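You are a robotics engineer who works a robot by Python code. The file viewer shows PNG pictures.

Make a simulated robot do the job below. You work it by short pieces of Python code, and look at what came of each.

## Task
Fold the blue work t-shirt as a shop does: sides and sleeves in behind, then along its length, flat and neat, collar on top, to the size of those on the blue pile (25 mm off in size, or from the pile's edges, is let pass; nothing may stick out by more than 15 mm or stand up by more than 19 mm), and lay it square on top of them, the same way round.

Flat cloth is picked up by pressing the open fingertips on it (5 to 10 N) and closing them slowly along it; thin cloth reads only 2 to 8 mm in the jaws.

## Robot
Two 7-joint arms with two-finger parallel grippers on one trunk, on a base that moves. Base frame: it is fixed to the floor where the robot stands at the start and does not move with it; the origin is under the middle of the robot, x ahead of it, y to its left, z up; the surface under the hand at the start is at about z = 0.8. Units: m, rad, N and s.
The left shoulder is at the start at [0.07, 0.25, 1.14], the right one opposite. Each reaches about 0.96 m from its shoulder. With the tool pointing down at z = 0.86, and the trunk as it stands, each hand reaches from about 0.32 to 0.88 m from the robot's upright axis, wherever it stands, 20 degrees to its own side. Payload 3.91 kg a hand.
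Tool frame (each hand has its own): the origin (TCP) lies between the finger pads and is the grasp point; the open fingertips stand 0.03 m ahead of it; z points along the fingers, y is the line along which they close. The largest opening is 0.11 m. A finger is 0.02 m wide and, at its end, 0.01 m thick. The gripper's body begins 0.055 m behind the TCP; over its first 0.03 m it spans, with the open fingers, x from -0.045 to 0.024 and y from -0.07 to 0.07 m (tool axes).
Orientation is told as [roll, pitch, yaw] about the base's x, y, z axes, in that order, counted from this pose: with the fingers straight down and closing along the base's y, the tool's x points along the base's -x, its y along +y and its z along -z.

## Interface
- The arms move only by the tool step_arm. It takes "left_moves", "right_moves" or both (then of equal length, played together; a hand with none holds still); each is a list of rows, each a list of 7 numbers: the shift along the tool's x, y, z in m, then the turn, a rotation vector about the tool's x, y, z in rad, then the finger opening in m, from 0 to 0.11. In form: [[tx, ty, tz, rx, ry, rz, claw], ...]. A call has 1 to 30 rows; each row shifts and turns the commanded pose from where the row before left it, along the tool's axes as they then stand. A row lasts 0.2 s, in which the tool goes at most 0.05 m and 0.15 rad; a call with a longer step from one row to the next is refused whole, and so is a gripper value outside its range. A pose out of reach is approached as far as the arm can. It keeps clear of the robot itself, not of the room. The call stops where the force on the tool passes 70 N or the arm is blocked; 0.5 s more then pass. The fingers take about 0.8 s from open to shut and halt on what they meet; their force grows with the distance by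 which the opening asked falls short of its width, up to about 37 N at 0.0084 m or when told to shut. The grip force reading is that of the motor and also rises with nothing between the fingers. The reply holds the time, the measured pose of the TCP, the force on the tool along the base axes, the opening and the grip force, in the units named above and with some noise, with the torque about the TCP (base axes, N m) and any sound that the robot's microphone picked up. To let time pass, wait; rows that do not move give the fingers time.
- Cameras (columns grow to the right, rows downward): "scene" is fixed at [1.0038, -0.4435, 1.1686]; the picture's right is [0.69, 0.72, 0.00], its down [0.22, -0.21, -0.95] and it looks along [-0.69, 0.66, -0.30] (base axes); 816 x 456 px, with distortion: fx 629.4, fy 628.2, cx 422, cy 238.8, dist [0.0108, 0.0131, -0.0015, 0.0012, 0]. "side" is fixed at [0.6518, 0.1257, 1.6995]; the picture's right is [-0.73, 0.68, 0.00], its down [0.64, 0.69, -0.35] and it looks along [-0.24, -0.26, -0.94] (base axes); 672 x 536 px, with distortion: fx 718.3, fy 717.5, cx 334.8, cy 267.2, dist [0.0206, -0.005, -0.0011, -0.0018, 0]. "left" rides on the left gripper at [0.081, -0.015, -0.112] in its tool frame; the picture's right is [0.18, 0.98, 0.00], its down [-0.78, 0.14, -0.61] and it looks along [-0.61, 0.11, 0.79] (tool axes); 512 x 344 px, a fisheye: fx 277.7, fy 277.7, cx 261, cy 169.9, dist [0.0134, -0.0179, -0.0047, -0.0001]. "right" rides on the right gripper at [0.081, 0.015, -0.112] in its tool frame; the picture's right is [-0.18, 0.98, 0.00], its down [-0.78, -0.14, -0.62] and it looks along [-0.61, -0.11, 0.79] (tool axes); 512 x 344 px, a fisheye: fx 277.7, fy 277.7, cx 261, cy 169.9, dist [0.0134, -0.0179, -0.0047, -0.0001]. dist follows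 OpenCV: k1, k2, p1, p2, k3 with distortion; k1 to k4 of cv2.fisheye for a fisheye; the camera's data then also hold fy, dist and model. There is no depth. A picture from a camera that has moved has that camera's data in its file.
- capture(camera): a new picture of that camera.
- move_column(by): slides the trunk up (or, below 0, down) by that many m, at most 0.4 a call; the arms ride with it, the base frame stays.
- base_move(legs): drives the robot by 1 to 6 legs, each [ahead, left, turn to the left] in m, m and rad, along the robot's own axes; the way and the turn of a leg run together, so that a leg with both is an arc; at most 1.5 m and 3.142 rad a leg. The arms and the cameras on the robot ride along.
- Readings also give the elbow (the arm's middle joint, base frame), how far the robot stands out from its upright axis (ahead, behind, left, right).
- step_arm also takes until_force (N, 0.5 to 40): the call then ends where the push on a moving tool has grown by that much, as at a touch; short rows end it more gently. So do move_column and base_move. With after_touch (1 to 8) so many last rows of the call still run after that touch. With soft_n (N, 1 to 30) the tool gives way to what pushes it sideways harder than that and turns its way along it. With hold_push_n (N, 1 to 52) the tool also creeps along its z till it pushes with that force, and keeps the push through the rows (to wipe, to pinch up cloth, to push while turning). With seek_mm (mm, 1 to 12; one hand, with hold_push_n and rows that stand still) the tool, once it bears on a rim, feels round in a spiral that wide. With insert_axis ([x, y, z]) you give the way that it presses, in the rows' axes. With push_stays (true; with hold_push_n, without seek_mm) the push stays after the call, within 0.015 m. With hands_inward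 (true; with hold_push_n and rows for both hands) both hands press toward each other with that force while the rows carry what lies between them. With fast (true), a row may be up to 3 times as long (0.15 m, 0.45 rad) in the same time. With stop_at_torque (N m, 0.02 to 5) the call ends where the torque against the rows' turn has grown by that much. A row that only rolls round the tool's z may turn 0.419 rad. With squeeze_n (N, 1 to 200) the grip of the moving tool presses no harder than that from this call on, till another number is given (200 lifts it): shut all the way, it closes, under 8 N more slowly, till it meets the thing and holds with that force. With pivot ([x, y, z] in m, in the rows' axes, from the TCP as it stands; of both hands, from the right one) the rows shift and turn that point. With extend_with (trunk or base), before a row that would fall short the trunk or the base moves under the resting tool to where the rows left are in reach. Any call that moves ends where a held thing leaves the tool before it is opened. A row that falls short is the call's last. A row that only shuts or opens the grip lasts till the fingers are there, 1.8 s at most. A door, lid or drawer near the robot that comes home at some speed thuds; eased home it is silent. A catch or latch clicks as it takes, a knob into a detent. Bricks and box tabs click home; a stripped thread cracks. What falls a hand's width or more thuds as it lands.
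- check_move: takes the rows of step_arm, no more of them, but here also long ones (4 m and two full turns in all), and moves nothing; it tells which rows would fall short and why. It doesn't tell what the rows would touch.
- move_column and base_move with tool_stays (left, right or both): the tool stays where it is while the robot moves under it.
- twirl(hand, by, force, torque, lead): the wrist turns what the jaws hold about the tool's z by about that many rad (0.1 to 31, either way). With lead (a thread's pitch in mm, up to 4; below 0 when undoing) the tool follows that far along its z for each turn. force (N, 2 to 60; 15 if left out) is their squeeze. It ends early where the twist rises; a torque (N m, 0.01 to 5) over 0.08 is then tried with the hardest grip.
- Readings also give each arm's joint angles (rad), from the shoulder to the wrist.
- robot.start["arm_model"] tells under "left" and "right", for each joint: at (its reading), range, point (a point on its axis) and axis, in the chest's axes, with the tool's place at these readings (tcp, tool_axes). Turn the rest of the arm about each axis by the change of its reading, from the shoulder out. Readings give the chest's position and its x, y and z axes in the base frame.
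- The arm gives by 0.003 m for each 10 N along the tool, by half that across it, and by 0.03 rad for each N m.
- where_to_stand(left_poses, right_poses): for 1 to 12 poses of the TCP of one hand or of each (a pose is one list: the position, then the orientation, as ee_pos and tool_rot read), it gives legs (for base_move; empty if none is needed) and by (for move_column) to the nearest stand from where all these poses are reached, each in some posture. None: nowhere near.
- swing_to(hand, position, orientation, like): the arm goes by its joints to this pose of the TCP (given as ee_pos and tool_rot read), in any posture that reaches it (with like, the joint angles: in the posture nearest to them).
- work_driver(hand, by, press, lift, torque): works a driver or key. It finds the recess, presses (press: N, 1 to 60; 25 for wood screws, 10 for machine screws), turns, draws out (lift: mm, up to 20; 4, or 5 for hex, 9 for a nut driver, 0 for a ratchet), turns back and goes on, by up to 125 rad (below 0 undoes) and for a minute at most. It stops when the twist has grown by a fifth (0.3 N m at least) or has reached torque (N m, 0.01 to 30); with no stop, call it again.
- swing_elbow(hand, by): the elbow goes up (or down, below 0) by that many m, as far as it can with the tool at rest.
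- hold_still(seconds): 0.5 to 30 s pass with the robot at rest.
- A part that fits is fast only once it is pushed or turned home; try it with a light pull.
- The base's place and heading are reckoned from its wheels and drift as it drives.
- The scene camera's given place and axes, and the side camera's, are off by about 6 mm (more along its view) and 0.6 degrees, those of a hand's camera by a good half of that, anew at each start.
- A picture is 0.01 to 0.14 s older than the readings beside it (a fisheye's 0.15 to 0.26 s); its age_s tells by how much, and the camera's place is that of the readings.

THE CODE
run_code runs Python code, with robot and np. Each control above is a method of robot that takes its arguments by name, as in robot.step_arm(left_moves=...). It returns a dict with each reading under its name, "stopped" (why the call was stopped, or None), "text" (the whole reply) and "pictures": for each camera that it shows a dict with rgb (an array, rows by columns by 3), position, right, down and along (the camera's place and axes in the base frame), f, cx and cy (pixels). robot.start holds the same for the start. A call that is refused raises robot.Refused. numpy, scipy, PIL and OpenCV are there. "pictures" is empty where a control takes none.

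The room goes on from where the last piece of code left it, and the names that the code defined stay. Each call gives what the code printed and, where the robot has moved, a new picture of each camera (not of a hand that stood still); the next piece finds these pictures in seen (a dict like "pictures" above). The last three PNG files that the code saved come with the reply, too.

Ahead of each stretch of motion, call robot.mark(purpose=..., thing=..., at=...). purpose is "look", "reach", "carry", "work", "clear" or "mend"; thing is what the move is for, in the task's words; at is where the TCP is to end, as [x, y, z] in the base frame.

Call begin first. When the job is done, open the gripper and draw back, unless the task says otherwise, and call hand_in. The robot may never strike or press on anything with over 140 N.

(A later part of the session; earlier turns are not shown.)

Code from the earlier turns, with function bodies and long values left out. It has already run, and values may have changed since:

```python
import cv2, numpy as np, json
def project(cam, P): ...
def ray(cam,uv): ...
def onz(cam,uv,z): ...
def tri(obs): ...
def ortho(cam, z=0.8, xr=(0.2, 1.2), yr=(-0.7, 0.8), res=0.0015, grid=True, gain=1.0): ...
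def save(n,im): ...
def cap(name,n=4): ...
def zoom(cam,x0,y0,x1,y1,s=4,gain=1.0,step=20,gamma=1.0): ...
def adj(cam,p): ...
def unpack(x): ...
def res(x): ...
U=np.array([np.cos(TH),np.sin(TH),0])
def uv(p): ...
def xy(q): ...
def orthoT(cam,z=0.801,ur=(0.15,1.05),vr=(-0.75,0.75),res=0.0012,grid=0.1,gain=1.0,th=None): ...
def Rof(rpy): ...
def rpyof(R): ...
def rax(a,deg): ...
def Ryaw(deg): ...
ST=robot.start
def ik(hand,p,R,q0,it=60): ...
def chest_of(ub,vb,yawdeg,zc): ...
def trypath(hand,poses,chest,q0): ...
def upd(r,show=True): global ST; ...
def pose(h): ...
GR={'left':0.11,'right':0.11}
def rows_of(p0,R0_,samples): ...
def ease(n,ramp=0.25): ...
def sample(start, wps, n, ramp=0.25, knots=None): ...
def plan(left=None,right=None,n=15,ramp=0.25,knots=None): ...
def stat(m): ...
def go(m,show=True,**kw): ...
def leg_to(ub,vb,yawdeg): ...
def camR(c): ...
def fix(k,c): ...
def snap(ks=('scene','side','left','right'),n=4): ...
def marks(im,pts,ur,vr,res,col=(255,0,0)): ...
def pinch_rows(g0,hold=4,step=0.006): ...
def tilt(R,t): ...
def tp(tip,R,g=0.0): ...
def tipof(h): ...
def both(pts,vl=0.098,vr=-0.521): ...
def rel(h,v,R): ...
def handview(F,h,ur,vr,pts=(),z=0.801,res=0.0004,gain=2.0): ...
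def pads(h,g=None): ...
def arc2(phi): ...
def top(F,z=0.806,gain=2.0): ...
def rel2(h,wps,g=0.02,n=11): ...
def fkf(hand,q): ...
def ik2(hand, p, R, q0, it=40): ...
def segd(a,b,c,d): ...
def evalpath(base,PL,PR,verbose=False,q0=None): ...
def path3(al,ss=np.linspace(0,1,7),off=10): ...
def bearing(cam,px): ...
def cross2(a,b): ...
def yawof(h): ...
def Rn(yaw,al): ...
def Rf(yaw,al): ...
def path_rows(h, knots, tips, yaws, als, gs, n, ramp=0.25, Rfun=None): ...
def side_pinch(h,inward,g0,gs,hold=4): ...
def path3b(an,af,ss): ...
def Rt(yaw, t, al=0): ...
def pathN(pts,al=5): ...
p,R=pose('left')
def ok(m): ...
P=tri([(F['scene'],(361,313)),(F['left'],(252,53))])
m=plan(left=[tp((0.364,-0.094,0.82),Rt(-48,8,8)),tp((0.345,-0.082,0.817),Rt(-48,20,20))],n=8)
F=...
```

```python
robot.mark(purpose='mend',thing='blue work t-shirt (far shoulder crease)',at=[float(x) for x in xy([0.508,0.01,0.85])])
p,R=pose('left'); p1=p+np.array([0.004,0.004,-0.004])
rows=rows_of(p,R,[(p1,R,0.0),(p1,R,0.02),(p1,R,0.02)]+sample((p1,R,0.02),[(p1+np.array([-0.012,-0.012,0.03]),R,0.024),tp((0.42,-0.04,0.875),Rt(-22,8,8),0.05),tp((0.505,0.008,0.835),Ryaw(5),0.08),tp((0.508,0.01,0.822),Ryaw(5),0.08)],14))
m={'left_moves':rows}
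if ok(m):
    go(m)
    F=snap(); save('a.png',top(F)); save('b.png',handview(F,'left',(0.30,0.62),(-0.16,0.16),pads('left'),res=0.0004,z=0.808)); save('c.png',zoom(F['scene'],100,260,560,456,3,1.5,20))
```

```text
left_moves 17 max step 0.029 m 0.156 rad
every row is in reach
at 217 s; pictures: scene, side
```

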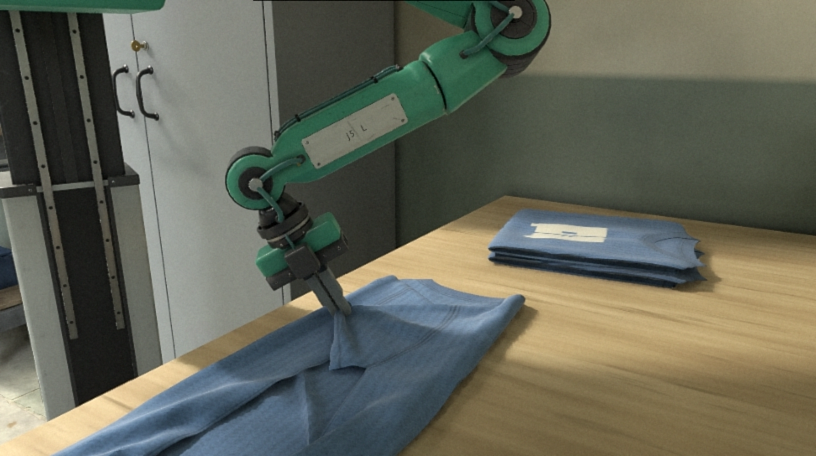

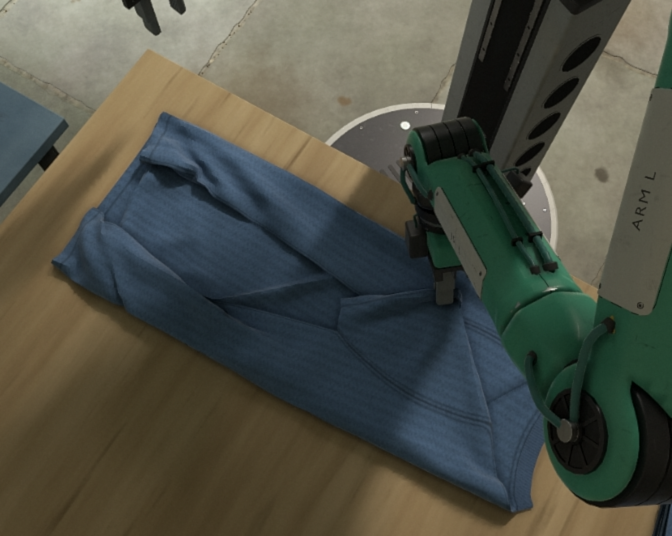

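```python
rows=rows_of(p,R,[(p1,R,0.0),(p1,R,0.02),(p1,R,0.02)]+sample((p1,R,0.02),[(p1+np.array([-0.012,-0.012,0.03]),R,0.024),tp((0.42,-0.04,0.875),Rt(-22,8,8),0.05),tp((0.505,0.008,0.835),Ryaw(5),0.08),tp((0.508,0.01,0.822),Ryaw(5),0.08)],16))
m={'left_moves':rows}
if ok(m):
    go(m)
    F=snap(); save('a.png',top(F)); save('b.png',handview(F,'left',(0.30,0.62),(-0.16,0.16),pads('left'),res=0.0004,z=0.808)); save('c.png',zoom(F['scene'],100,260,560,456,3,1.5,20))
```

```text
left_moves 19 max step 0.025 m 0.139 rad
every row is in reach
t 221.7 stopped: None
  left uvz [0.5077 0.0096 0.8524] rpy [ 0.  -0.1 21.4] F [-0.2  0.4 -0.1] open 0.0788 grip 0.2 q [ 0.98  1.24 -1.97  1.86  0.93 -0.76  1.5 ]
  right uvz [ 0.2393 -0.5586  0.9698] rpy [-0.5  0.  96.4] F [ 0.4 -0.1  0.1] open 0.0335 grip 0.1 q [ 1.09  0.87 -1.84  2.2   0.91 -1.27 -0.38]
  base [0.068, -0.2157, -0.176] chest [0.069, -0.2128, 1.409]
at 222 s; pictures: scene, left, side, a.png, b.png, c.png
```

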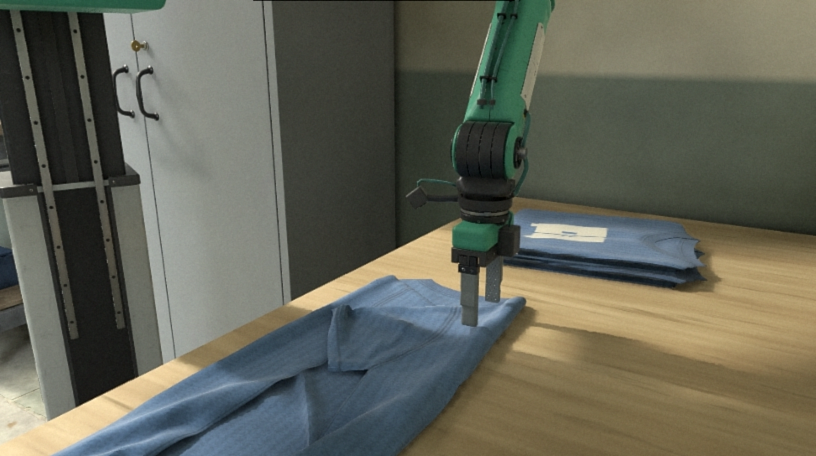

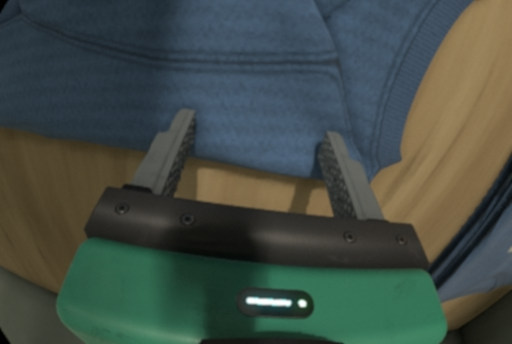

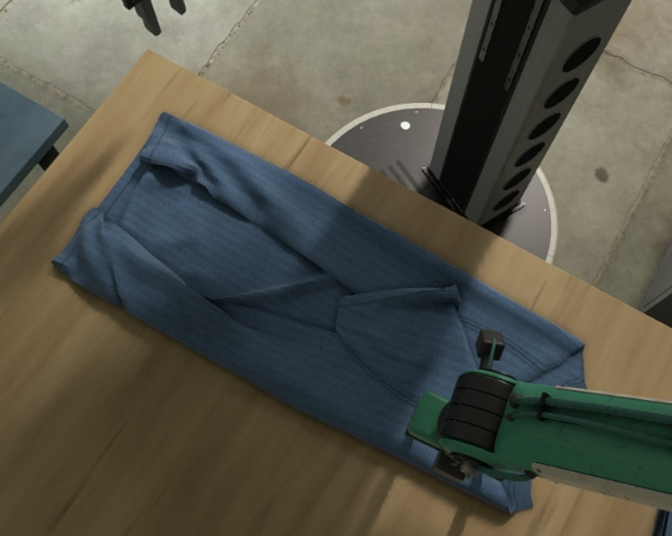

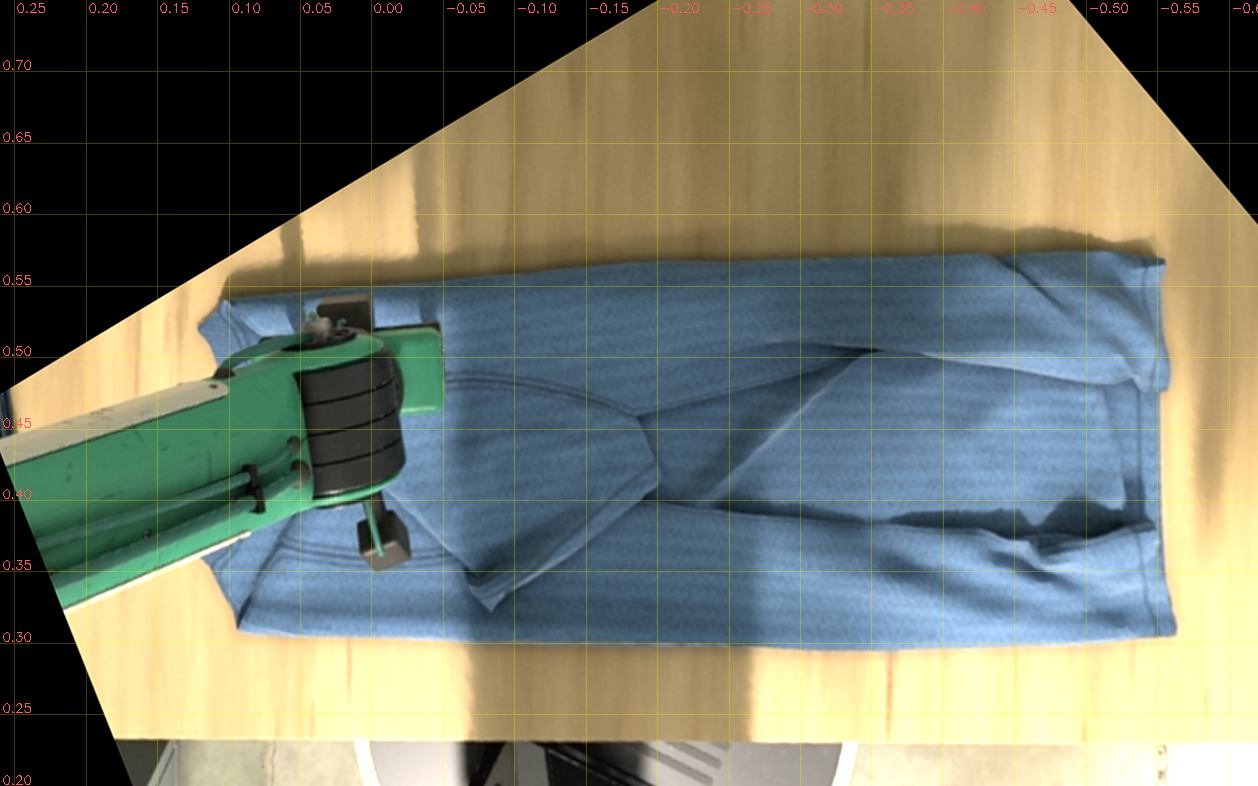

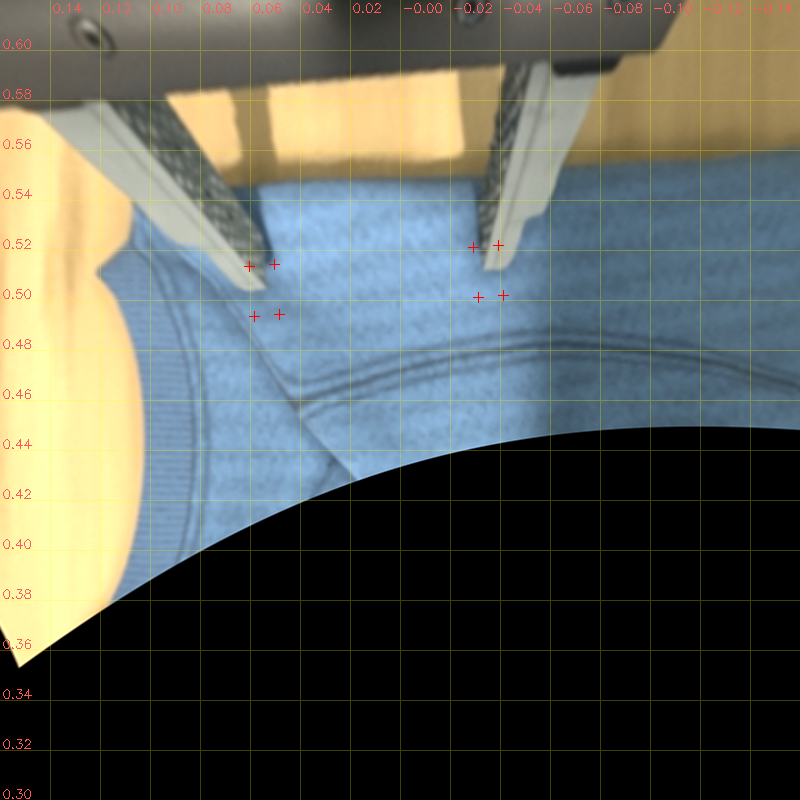

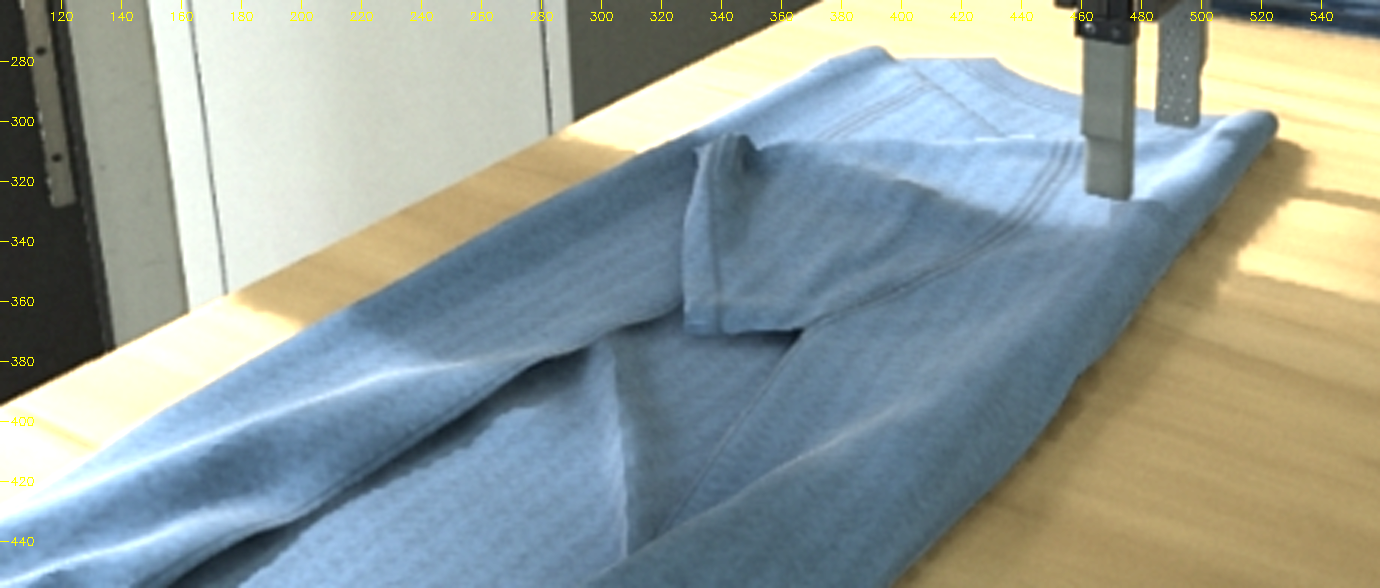

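```python
robot.mark(purpose='mend',thing='blue work t-shirt (roll the far shoulder crease outward)',at=[float(x) for x in xy([0.553,0.02,0.836])])
p,R=pose('left')
S=[tp((0.508,0.013,0.812),Ryaw(5),0.08),tp((0.508,0.014,0.806),Ryaw(5),0.08),tp((0.509,0.014,0.8052),Ryaw(5),0.08)]
S+=sample(S[-1],[tp((0.553,0.02,0.8052),Ryaw(-5),0.08)],8,0.2)
m={'left_moves':rows_of(p,R,S)}
if ok(m):
    go(m)
    F=snap(); save('a.png',top(F)); save('b.png',handview(F,'left',(0.40,0.62),(-0.16,0.16),pads('left'),res=0.0004,z=0.808)); save('c.png',zoom(F['scene'],100,260,560,456,3,1.5,20))
```

```text
left_moves 11 max step 0.011 m 0.027 rad
every row is in reach
t 224.4 stopped: None
  left uvz [0.5536 0.0204 0.8355] rpy [-0.1  0.3 11.5] F [-0.8 -0.1  0.6] open 0.0788 grip 0.1 q [ 1.    1.2  -1.98  1.7   1.1  -0.7   1.15]
  right uvz [ 0.2393 -0.5587  0.9698] rpy [-0.5  0.  96.4] F [ 0.4 -0.1  0.1] open 0.0335 grip 0.0 q [ 1.09  0.87 -1.84  2.2   0.91 -1.27 -0.38]
  base [0.068, -0.2157, -0.176] chest [0.069, -0.2129, 1.409]
at 225 s; pictures: scene, left, side, a.png, b.png, c.png
```

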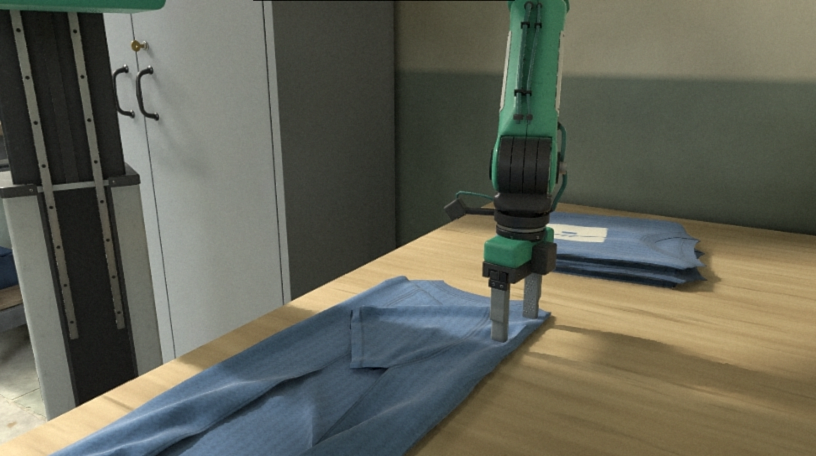

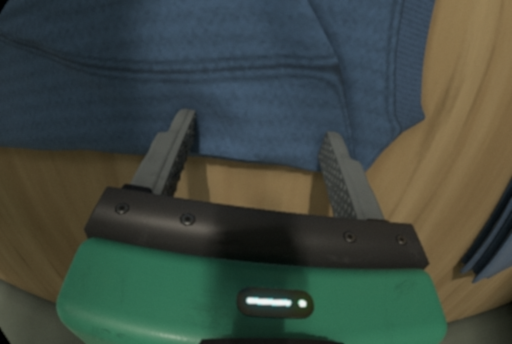

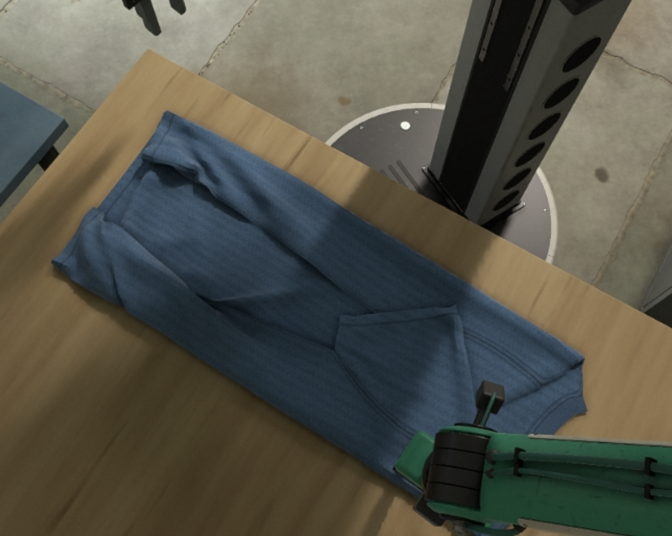

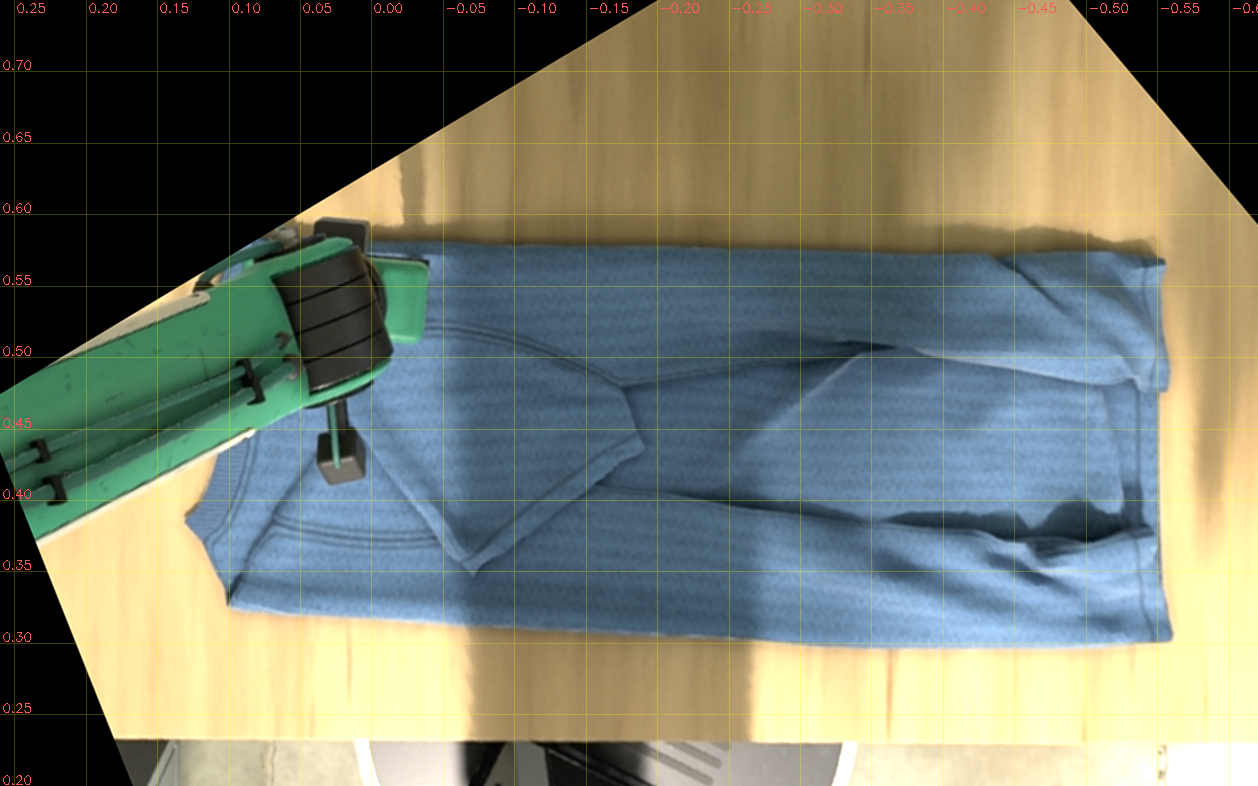

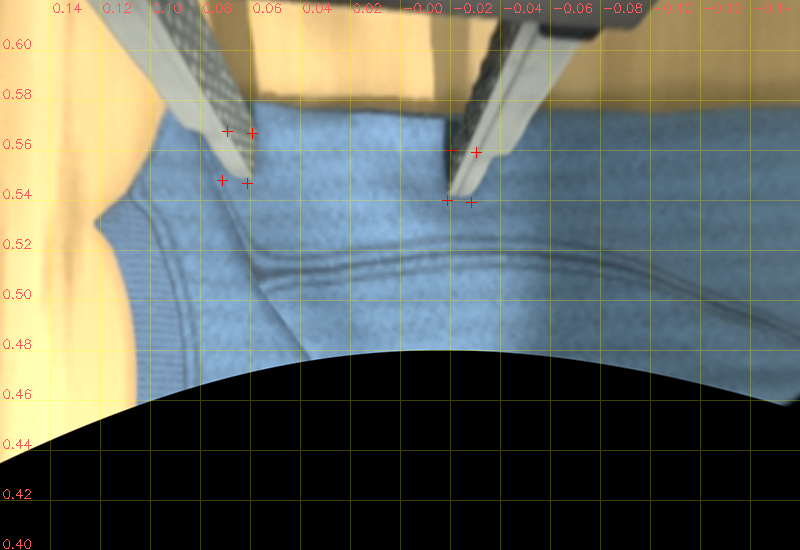

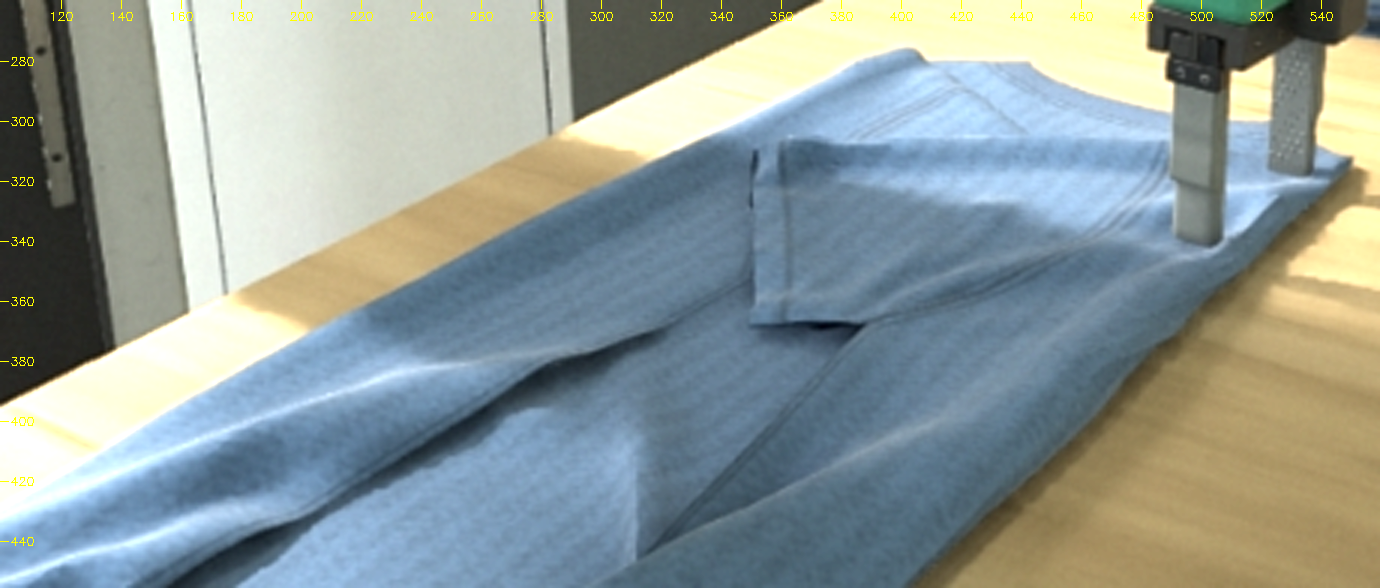

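```python
def hemP(ul,ur,v,h,t,al=0):
    return tp((ul,v,0.80+h),Rt(-180,t,al)),tp((ur,v,0.80+h),Rt(0,t,al))
def segs(L): 
    P=[hemP(*x) for x in L]; return [p[0] for p in P],[p[1] for p in P]
A=[(0.523,0.348,-0.515,0.05,0),(0.523,0.348,-0.515,0,0),(0.525,0.35,-0.42,0.09,5),(0.528,0.353,-0.32,0.19,5),(0.53,0.355,-0.215,0.27,0)]
B=[(0.53,0.355,-0.215,0.27,0),(0.533,0.358,-0.10,0.19,-12),(0.536,0.361,0.0,0.09,-22),(0.539,0.364,0.05,0.02,-30),(0.539,0.364,0.12,0.02,-30)]
qs={h:np.array(ST[h+'_joint angles']) for h in GR}
qs['left']=np.array([1.14,0.1,-2.0,1.11,1.34,-0.98,-1.5]); qs['right']=np.array([0.98,0.59,-1.92,1.8,0.77,-1.05,-2.2])
for st in [(0.003,-0.222,-27,1.41),(0.003,-0.222,-15,1.41),(0.0,-0.1,-27,1.41)]:
    print(st,'A',evalpath(st,*segs(A),False,qs))
for st in [(0.003,-0.222,-27,1.41),(0.003,-0.1,-27,1.41),(0.0,0.0,-27,1.41),(0.05,0.04,-27,1.41),(0.0,0.0,-15,1.41),(0.05,0.04,-40,1.41),(0.0,-0.1,0,1.41)]:
    print(st,'B',evalpath(st,*segs(B),False,qs))
```

```text
(0.003, -0.222, -27, 1.41) A (np.float64(0.00019936675676420694), np.float64(0.17495411414930595), np.float64(0.15046825754058235), {'left': array([-1.56, -1.64, -1.38]), 'right': array([-5.03, -5.05, -4.7 ])})
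(0.003, -0.222, -15, 1.41) A (np.float64(7.462602815146694e-05), np.float64(0.16466991945514667), np.float64(0.17820255854313588), {'left': array([-1.79, -1.93, -1.51]), 'right': array([-4.85, -4.85, -4.53])})
(0.0, -0.1, -27, 1.41) A (np.float64(0.03185236264183858), np.float64(0.1636668209201068), np.float64(0.20853145132511264), {'left': array([-1.91, -1.93, -1.46]), 'right': array([-5.42, -5.44, -4.83])})
(0.003, -0.222, -27, 1.41) B (np.float64(0.33236303080963875), np.float64(0.1748715819319873), np.float64(0.11445040596408373), {'left': array([-1.48, -3.74, -1.48]), 'right': array([-4.7 , -5.22, -4.7 ])})
(0.003, -0.1, -27, 1.41) B (np.float64(0.19328557580797828), np.float64(0.17488269321058467), np.float64(0.12378811257942739), {'left': array([-1.39, -3.11, -1.39]), 'right': array([-4.82, -5.29, -4.69])})
(0.0, 0.0, -27, 1.41) B (np.float64(0.1085910320887751), np.float64(0.17500873529179062), np.float64(0.13560515647372204), {'left': array([-1.41, -1.81, -0.94]), 'right': array([-5.01, -5.15, -4.73])})
(0.05, 0.04, -27, 1.41) B (np.float64(0.05219041513780661), np.float64(0.17499450107488979), np.float64(0.1180130789239105), {'left': array([-1.29, -1.38, -1.23]), 'right': array([-4.97, -5.18, -4.61])})
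(0.0, 0.0, -15, 1.41) B (np.float64(0.07171190395114498), np.float64(0.170102586145492), np.float64(0.16489007285762072), {'left': array([-1.54, -2.47, -1.54]), 'right': array([-4.85, -5.13, -4.56])})
(0.05, 0.04, -40, 1.41) B (np.float64(0.08970042115566323), np.float64(0.17496707494379565), np.float64(0.09850294857592035), {'left': array([-1.15, -1.15, -0.82]), 'right': array([0.83, 0.7 , 1.16])})
(0.0, -0.1, 0, 1.41) B (np.float64(0.0868712328597353), np.float64(0.15252624903413958), np.float64(0.19036840448127282), {'left': array([-1.7 , -2.87, -1.7 ]), 'right': array([-4.44, -4.89, -4.33])})
at 225 s; pictures: none, as the robot has not moved
```

```python
qs['right'][6]=1.2
print(evalpath((0.05,0.04,-27,1.41),*segs(B),True,qs))
for st in [(0.05,0.04,-27,1.41),(0.05,0.04,-27,1.46),(0.0,0.0,-15,1.41),(0.05,0.04,-15,1.41),(0.05,0.04,-15,1.46),(0.05,0.0,0,1.41),(0.1,0.08,-15,1.45),(0.1,0.08,-27,1.45)]:
    print(st,'B',evalpath(st,*segs(B),False,qs))
```

```text
l [ 0.53  -0.215  1.1  ] e 0.000 [ 1.54  0.26 -1.85  1.63  1.52 -1.29 -1.29] elb [0.61 0.13 1.39]
r [ 0.355 -0.215  1.1  ] e 0.000 [ 1.36  0.59 -1.73  2.22  1.27 -1.46  1.19] elb [ 0.2  -0.55  1.34]
l [ 0.533 -0.094  1.019] e 0.000 [ 1.42  0.62 -1.96  1.94  1.19 -0.98 -1.23] elb [0.62 0.28 1.35]
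r [ 0.358 -0.094  1.019] e 0.000 [ 1.23  0.14 -1.88  2.01  1.1  -1.62  1.49] elb [ 0.31 -0.42  1.27]
l [0.536 0.011 0.918] e 0.000 [ 1.21  0.87 -2.06  1.93  0.87 -0.61 -1.28] elb [0.58 0.38 1.31]
r [0.361 0.011 0.918] e 0.000 [ 1.04 -0.22 -2.04  1.6   1.02 -1.67  1.55] elb [ 0.34 -0.27  1.21]
l [0.539 0.065 0.846] e 0.000 [ 1.03  0.95 -2.07  1.78  0.71 -0.29 -1.3 ] elb [0.55 0.42 1.28]
r [0.364 0.065 0.846] e 0.000 [ 0.68 -0.34 -1.94  1.19  0.66 -1.82  1.33] elb [ 0.27 -0.18  1.12]
l [0.539 0.135 0.846] e 0.000 [ 1.07  1.07 -2.17  1.8   0.72 -0.18 -1.38] elb [0.53 0.46 1.3 ]
r [0.364 0.135 0.846] e 0.052 [ 0.2  -0.34 -1.43  1.13 -0.16 -1.95  0.92] elb [ 0.18 -0.14  1.06]
(np.float64(0.05151622447646661), np.float64(0.17499461458304374), np.float64(0.11803858681326794), {'left': array([-1.29, -1.38, -1.23]), 'right': array([1.19, 0.92, 1.55])})
(0.05, 0.04, -27, 1.41) B (np.float64(0.05151622447646661), np.float64(0.17499461458304374), np.float64(0.11803858681326794), {'left': array([-1.29, -1.38, -1.23]), 'right': array([1.19, 0.92, 1.55])})
(0.05, 0.04, -27, 1.46) B (np.float64(0.07039928526408538), np.float64(0.17492131345653963), np.float64(0.15176108971375737), {'left': array([-1.3 , -1.3 , -1.23]), 'right': array([1.17, 0.95, 1.49])})
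(0.0, 0.0, -15, 1.41) B (np.float64(0.07158529547078545), np.float64(0.17004558867907926), np.float64(0.1648298357704634), {'left': array([-1.54, -2.47, -1.54]), 'right': array([1.32, 1.16, 1.58])})
(0.05, 0.04, -15, 1.41) B (np.float64(0.00034022827832825214), np.float64(0.17498345119494363), np.float64(0.14353579391829643), {'left': array([-1.44, -1.82, -1.38]), 'right': array([1.31, 1.31, 1.68])})
(0.05, 0.04, -15, 1.46) B (np.float64(0.00874725431742876), np.float64(0.1749332231744786), np.float64(0.1600093934669537), {'left': array([-1.45, -1.77, -1.39]), 'right': array([1.3 , 1.21, 1.62])})
(0.05, 0.0, 0, 1.41) B (np.float64(0.024828936162657106), np.float64(0.14844025421785187), np.float64(0.1479700746421827), {'left': array([-1.6 , -2.41, -1.6 ]), 'right': array([1.52, 1.52, 1.91])})
(0.1, 0.08, -15, 1.45) B (np.float64(0.00039284397249173317), np.float64(0.1749961122516241), np.float64(0.12394753940203795), {'left': array([-1.35, -1.35, -1.24]), 'right': array([1.25, 1.25, 1.7 ])})
(0.1, 0.08, -27, 1.45) B (np.float64(0.00028702208845187815), np.float64(0.17499197645571757), np.float64(0.12784117330048453), {'left': array([-1.2 , -1.2 , -0.97]), 'right': array([1.14, 1.14, 1.58])})
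at 225 s; pictures: none, as the robot has not moved
```

```python
robot.mark(purpose='reach',thing='blue work t-shirt (hem)',at=[float(x) for x in xy([0.523,-0.515,0.875])])
tl=tipof('left'); tr=tipof('right')
f0=lambda y,a: Rt(y,0,a)
n=22
ml=path_rows('left',[0,0.14,0.5,0.85,1],[tl,tl+np.array([0,-0.004,0.04]),(0.535,-0.24,0.92),(0.524,-0.49,0.885),(0.523,-0.515,0.845)],[yawof('left'),-8,-90,-170,-180],[0]*5,[0.08,0.08,0.07,0.065,0.065],n,0.2,f0)
mr=path_rows('right',[0,0.6,1],[tr,(0.32,-0.525,0.90),(0.348,-0.515,0.845)],[yawof('right'),25,0],[0]*3,[0.035,0.06,0.065],n,0.25,f0)
m={'left_moves':ml,'right_moves':mr}
stat(m); c=robot.check_move(**m)['text']; print(c)
if 'every row is in reach' in c:
    go(m,fast=True)
    F=snap()
    save('a.png',np.hstack([handview(F,'left',(0.42,0.62),(-0.60,-0.42),pads('left'),res=0.0003,z=0.805),handview(F,'right',(0.26,0.46),(-0.60,-0.42),pads('right'),res=0.0003,z=0.805)]))
```

```text
left_moves 22 max step 0.054 m 0.286 rad
right_moves 22 max step 0.011 m 0.105 rad
every row is in reach
t 230.0 stopped: None
  left uvz [ 0.5223 -0.5146  0.8737] rpy [  -0.3    0.2 -163.6] F [-0.2 -0.1  0. ] open 0.066 grip 0.0 q [ 1.21  0.04 -2.    1.07  1.43 -1.03 -1.53]
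  right uvz [ 0.3472 -0.5163  0.8747] rpy [-0.1 -0.1 16.6] F [-0.1 -0.2  0. ] open 0.0655 grip 0.1 q [ 0.82  0.56 -1.58  1.76  0.85 -1.32  0.83]
  base [0.068, -0.2157, -0.176] chest [0.0705, -0.215, 1.409]
at 230 s; pictures: scene, right, left, side, a.png
```

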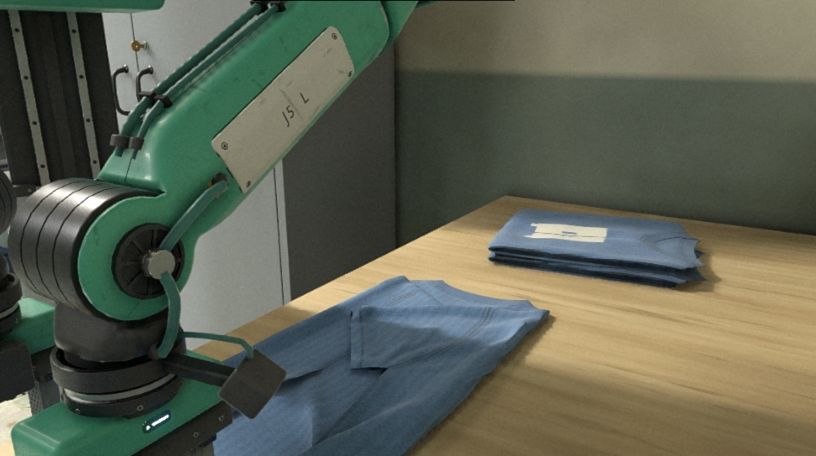

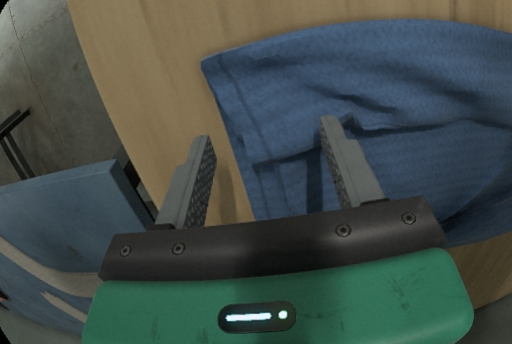

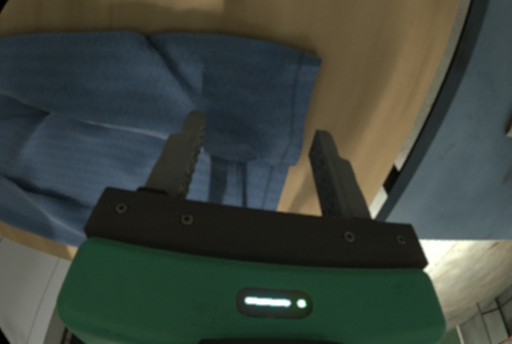

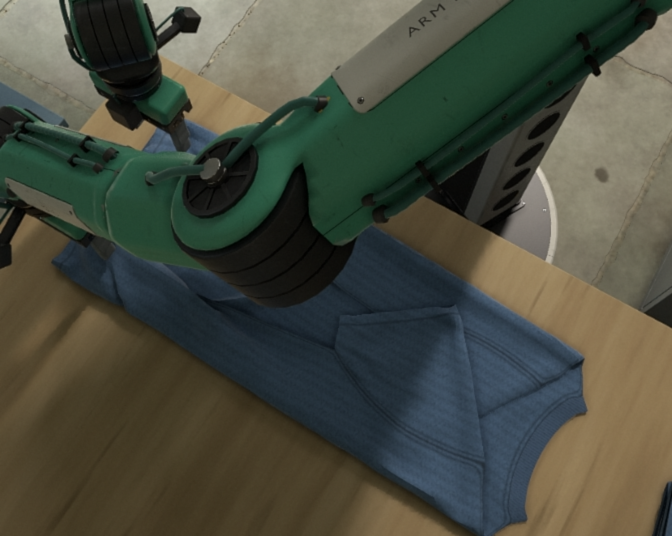

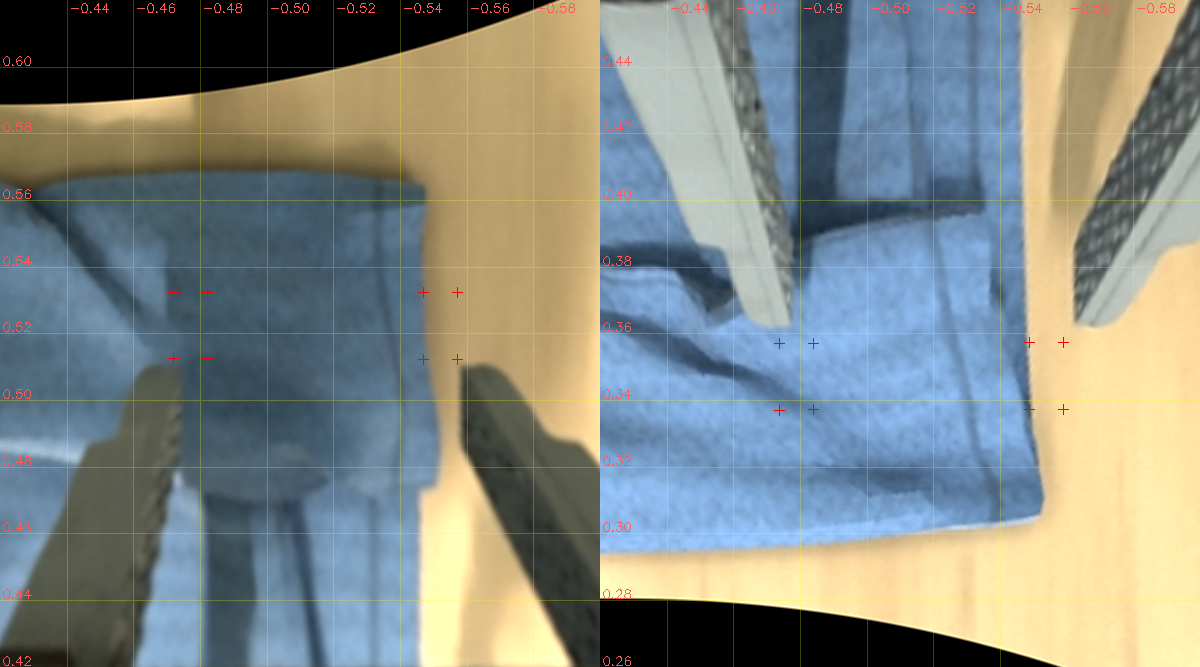

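```python
robot.mark(purpose='reach',thing='blue work t-shirt (hem)',at=[float(x) for x in xy([0.52,-0.505,0.831])])
T0={h:(uv(np.array(ST[h+'_contact_force'])),uv(np.array(ST[h+'_ft_torque']))) for h in GR}
m=plan(left=[tp((0.52,-0.5055,0.822),Rt(-180,2),0.064),tp((0.52,-0.505,0.806),Rt(-180,2),0.064)],right=[tp((0.348,-0.5065,0.822),Rt(0,1.5),0.064),tp((0.348,-0.506,0.806),Rt(0,1.5),0.064)],n=5,ramp=0.3)
go(m,False)
go({'left_moves':[[0,0,0,0,0,0,0.064]]*6,'right_moves':[[0,0,0,0,0,0,0.064]]*6},hold_push_n=8)
for h in GR: print(h,tipof(h).round(4),'dF',(uv(np.array(ST[h+'_contact_force']))-T0[h][0]).round(2),'dT',(uv(np.array(ST[h+'_ft_torque']))-T0[h][1]).round(3))
F=snap(['left','right'])
save('a.png',np.hstack([zoom(F['left'],130,20,400,220,3,2.0,0),zoom(F['right'],130,20,400,220,3,2.0,0)]))
```

```text
t 233.4 stopped: None
  left uvz [ 0.5199 -0.5065  0.8313] rpy [-2.000e+00 -1.000e-01 -1.636e+02] F [-0.2  0.4  9.7] open 0.063 grip 0.2 q [ 1.14  0.   -2.02  0.94  1.44 -1.   -1.6 ]
  right uvz [ 0.3484 -0.5063  0.8336] rpy [ 1.4  0.4 16.6] F [-0.6 -0.1  6.9] open 0.0625 grip 0.3 q [ 0.78  0.51 -1.6   1.65  0.84 -1.24  0.8 ]
  base [0.068, -0.2157, -0.176] chest [0.0689, -0.2146, 1.4091]
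left [ 0.5198 -0.5055  0.8013] dF [0.05 0.51 9.7 ] dT [0.107 0.01  0.01 ]
right [ 0.3482 -0.5056  0.8036] dF [-0.51  0.05  6.9 ] dT [-0.147  0.033  0.01 ]
at 234 s; pictures: scene, right, left, side, a.png
```

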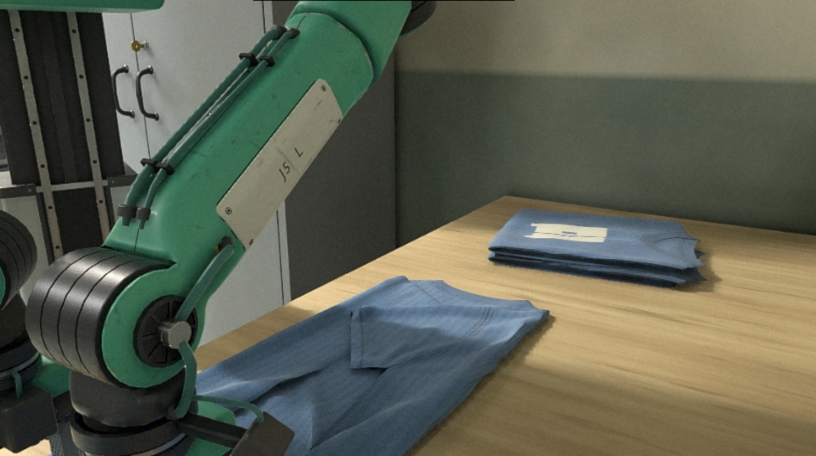

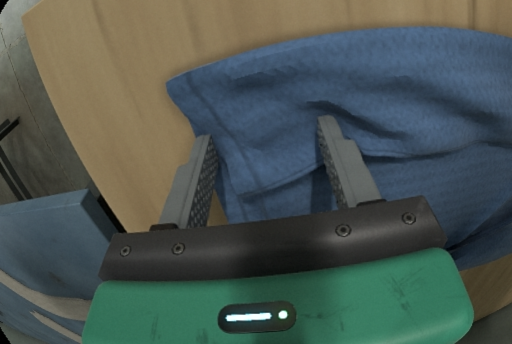

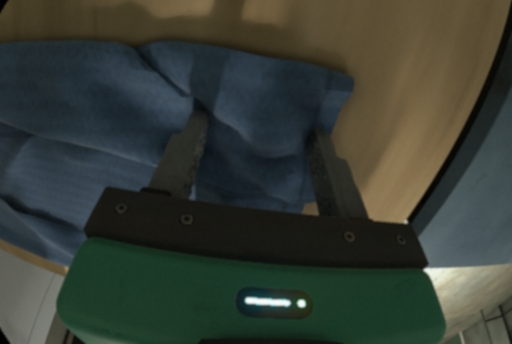

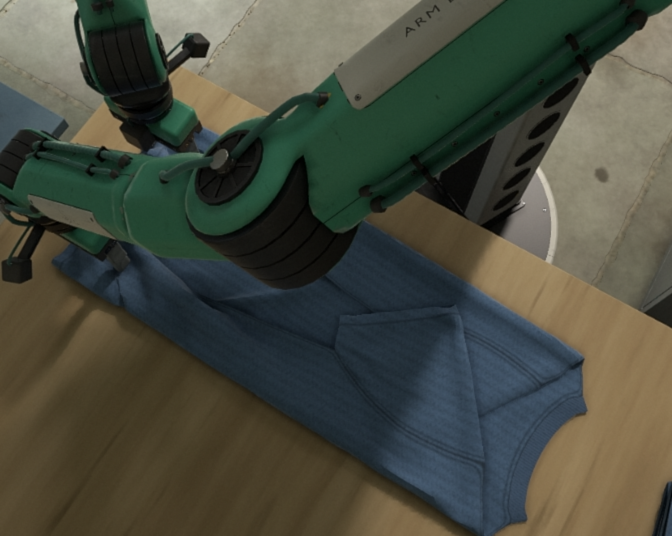

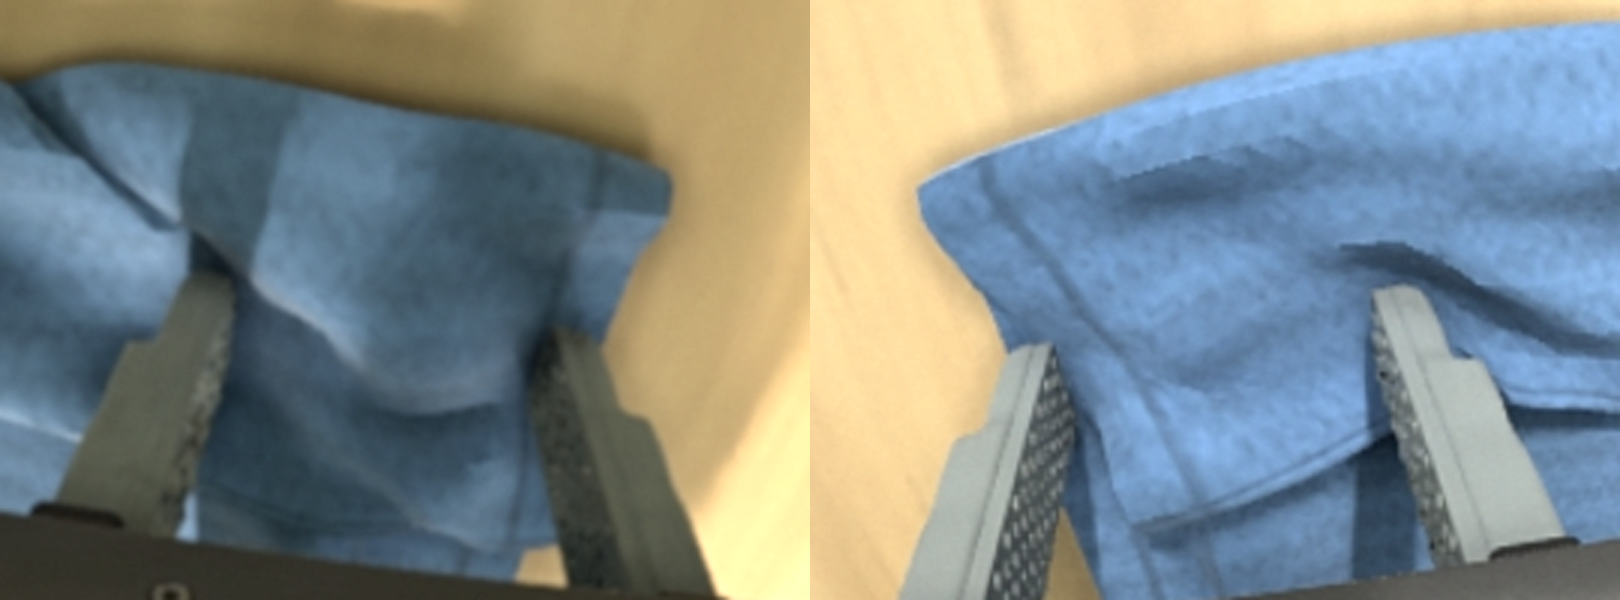

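```python
robot.mark(purpose='reach',thing='blue work t-shirt (pinch the hem)',at=[float(x) for x in xy([0.52,-0.487,0.831])])
m={}
for h,y,t0,t1 in (('left',-180,2,5),('right',0,1.5,2.5)):
    p,R=pose(h); t=tipof(h); S=[]
    gs=list(np.arange(0.058,0.0099,-0.006)); n=len(gs)
    S.append((p,R,0.064))
    for i,g in enumerate(gs):
        f=(i+1)/n; Rk=rax(U,(t1-t0)*f)@R
        S.append(tp(t+np.array([0,0.020*f,0]),Rk,float(g)))
    for g in (0.006,0,0,0): S.append((S[-1][0],S[-1][1],g))
    m[h+'_moves']=rows_of(p,R,S)
stat(m)
go(m,hold_push_n=8)
for h in GR: print(h,tipof(h).round(4))
F=snap(['left','right'])
save('a.png',np.hstack([zoom(F['left'],130,20,400,220,3,2.0,0),zoom(F['right'],130,20,400,220,3,2.0,0)]))
```

```text
left_moves 14 max step 0.002 m 0.006 rad
right_moves 14 max step 0.002 m 0.002 rad
t 242.1 stopped: None
  left uvz [ 0.5189 -0.4892  0.8342] rpy [-5.000e+00 -1.000e-01 -1.636e+02] F [-1.9  1.5  7.9] open 0.0077 grip 35.4 q [ 1.15  0.02 -2.03  0.98  1.44 -1.05 -1.58]
  right uvz [ 0.3481 -0.4869  0.8333] rpy [ 2.6  0.  16.3] F [-2.  -1.5 10.1] open 0.008 grip 12.5 q [ 0.76  0.49 -1.59  1.66  0.83 -1.24  0.82]
  base [0.068, -0.2157, -0.176] chest [0.0685, -0.2146, 1.409]
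left [ 0.5189 -0.4866  0.8043]
right [ 0.3481 -0.4856  0.8033]
at 242 s; pictures: scene, right, left, side, a.png
```

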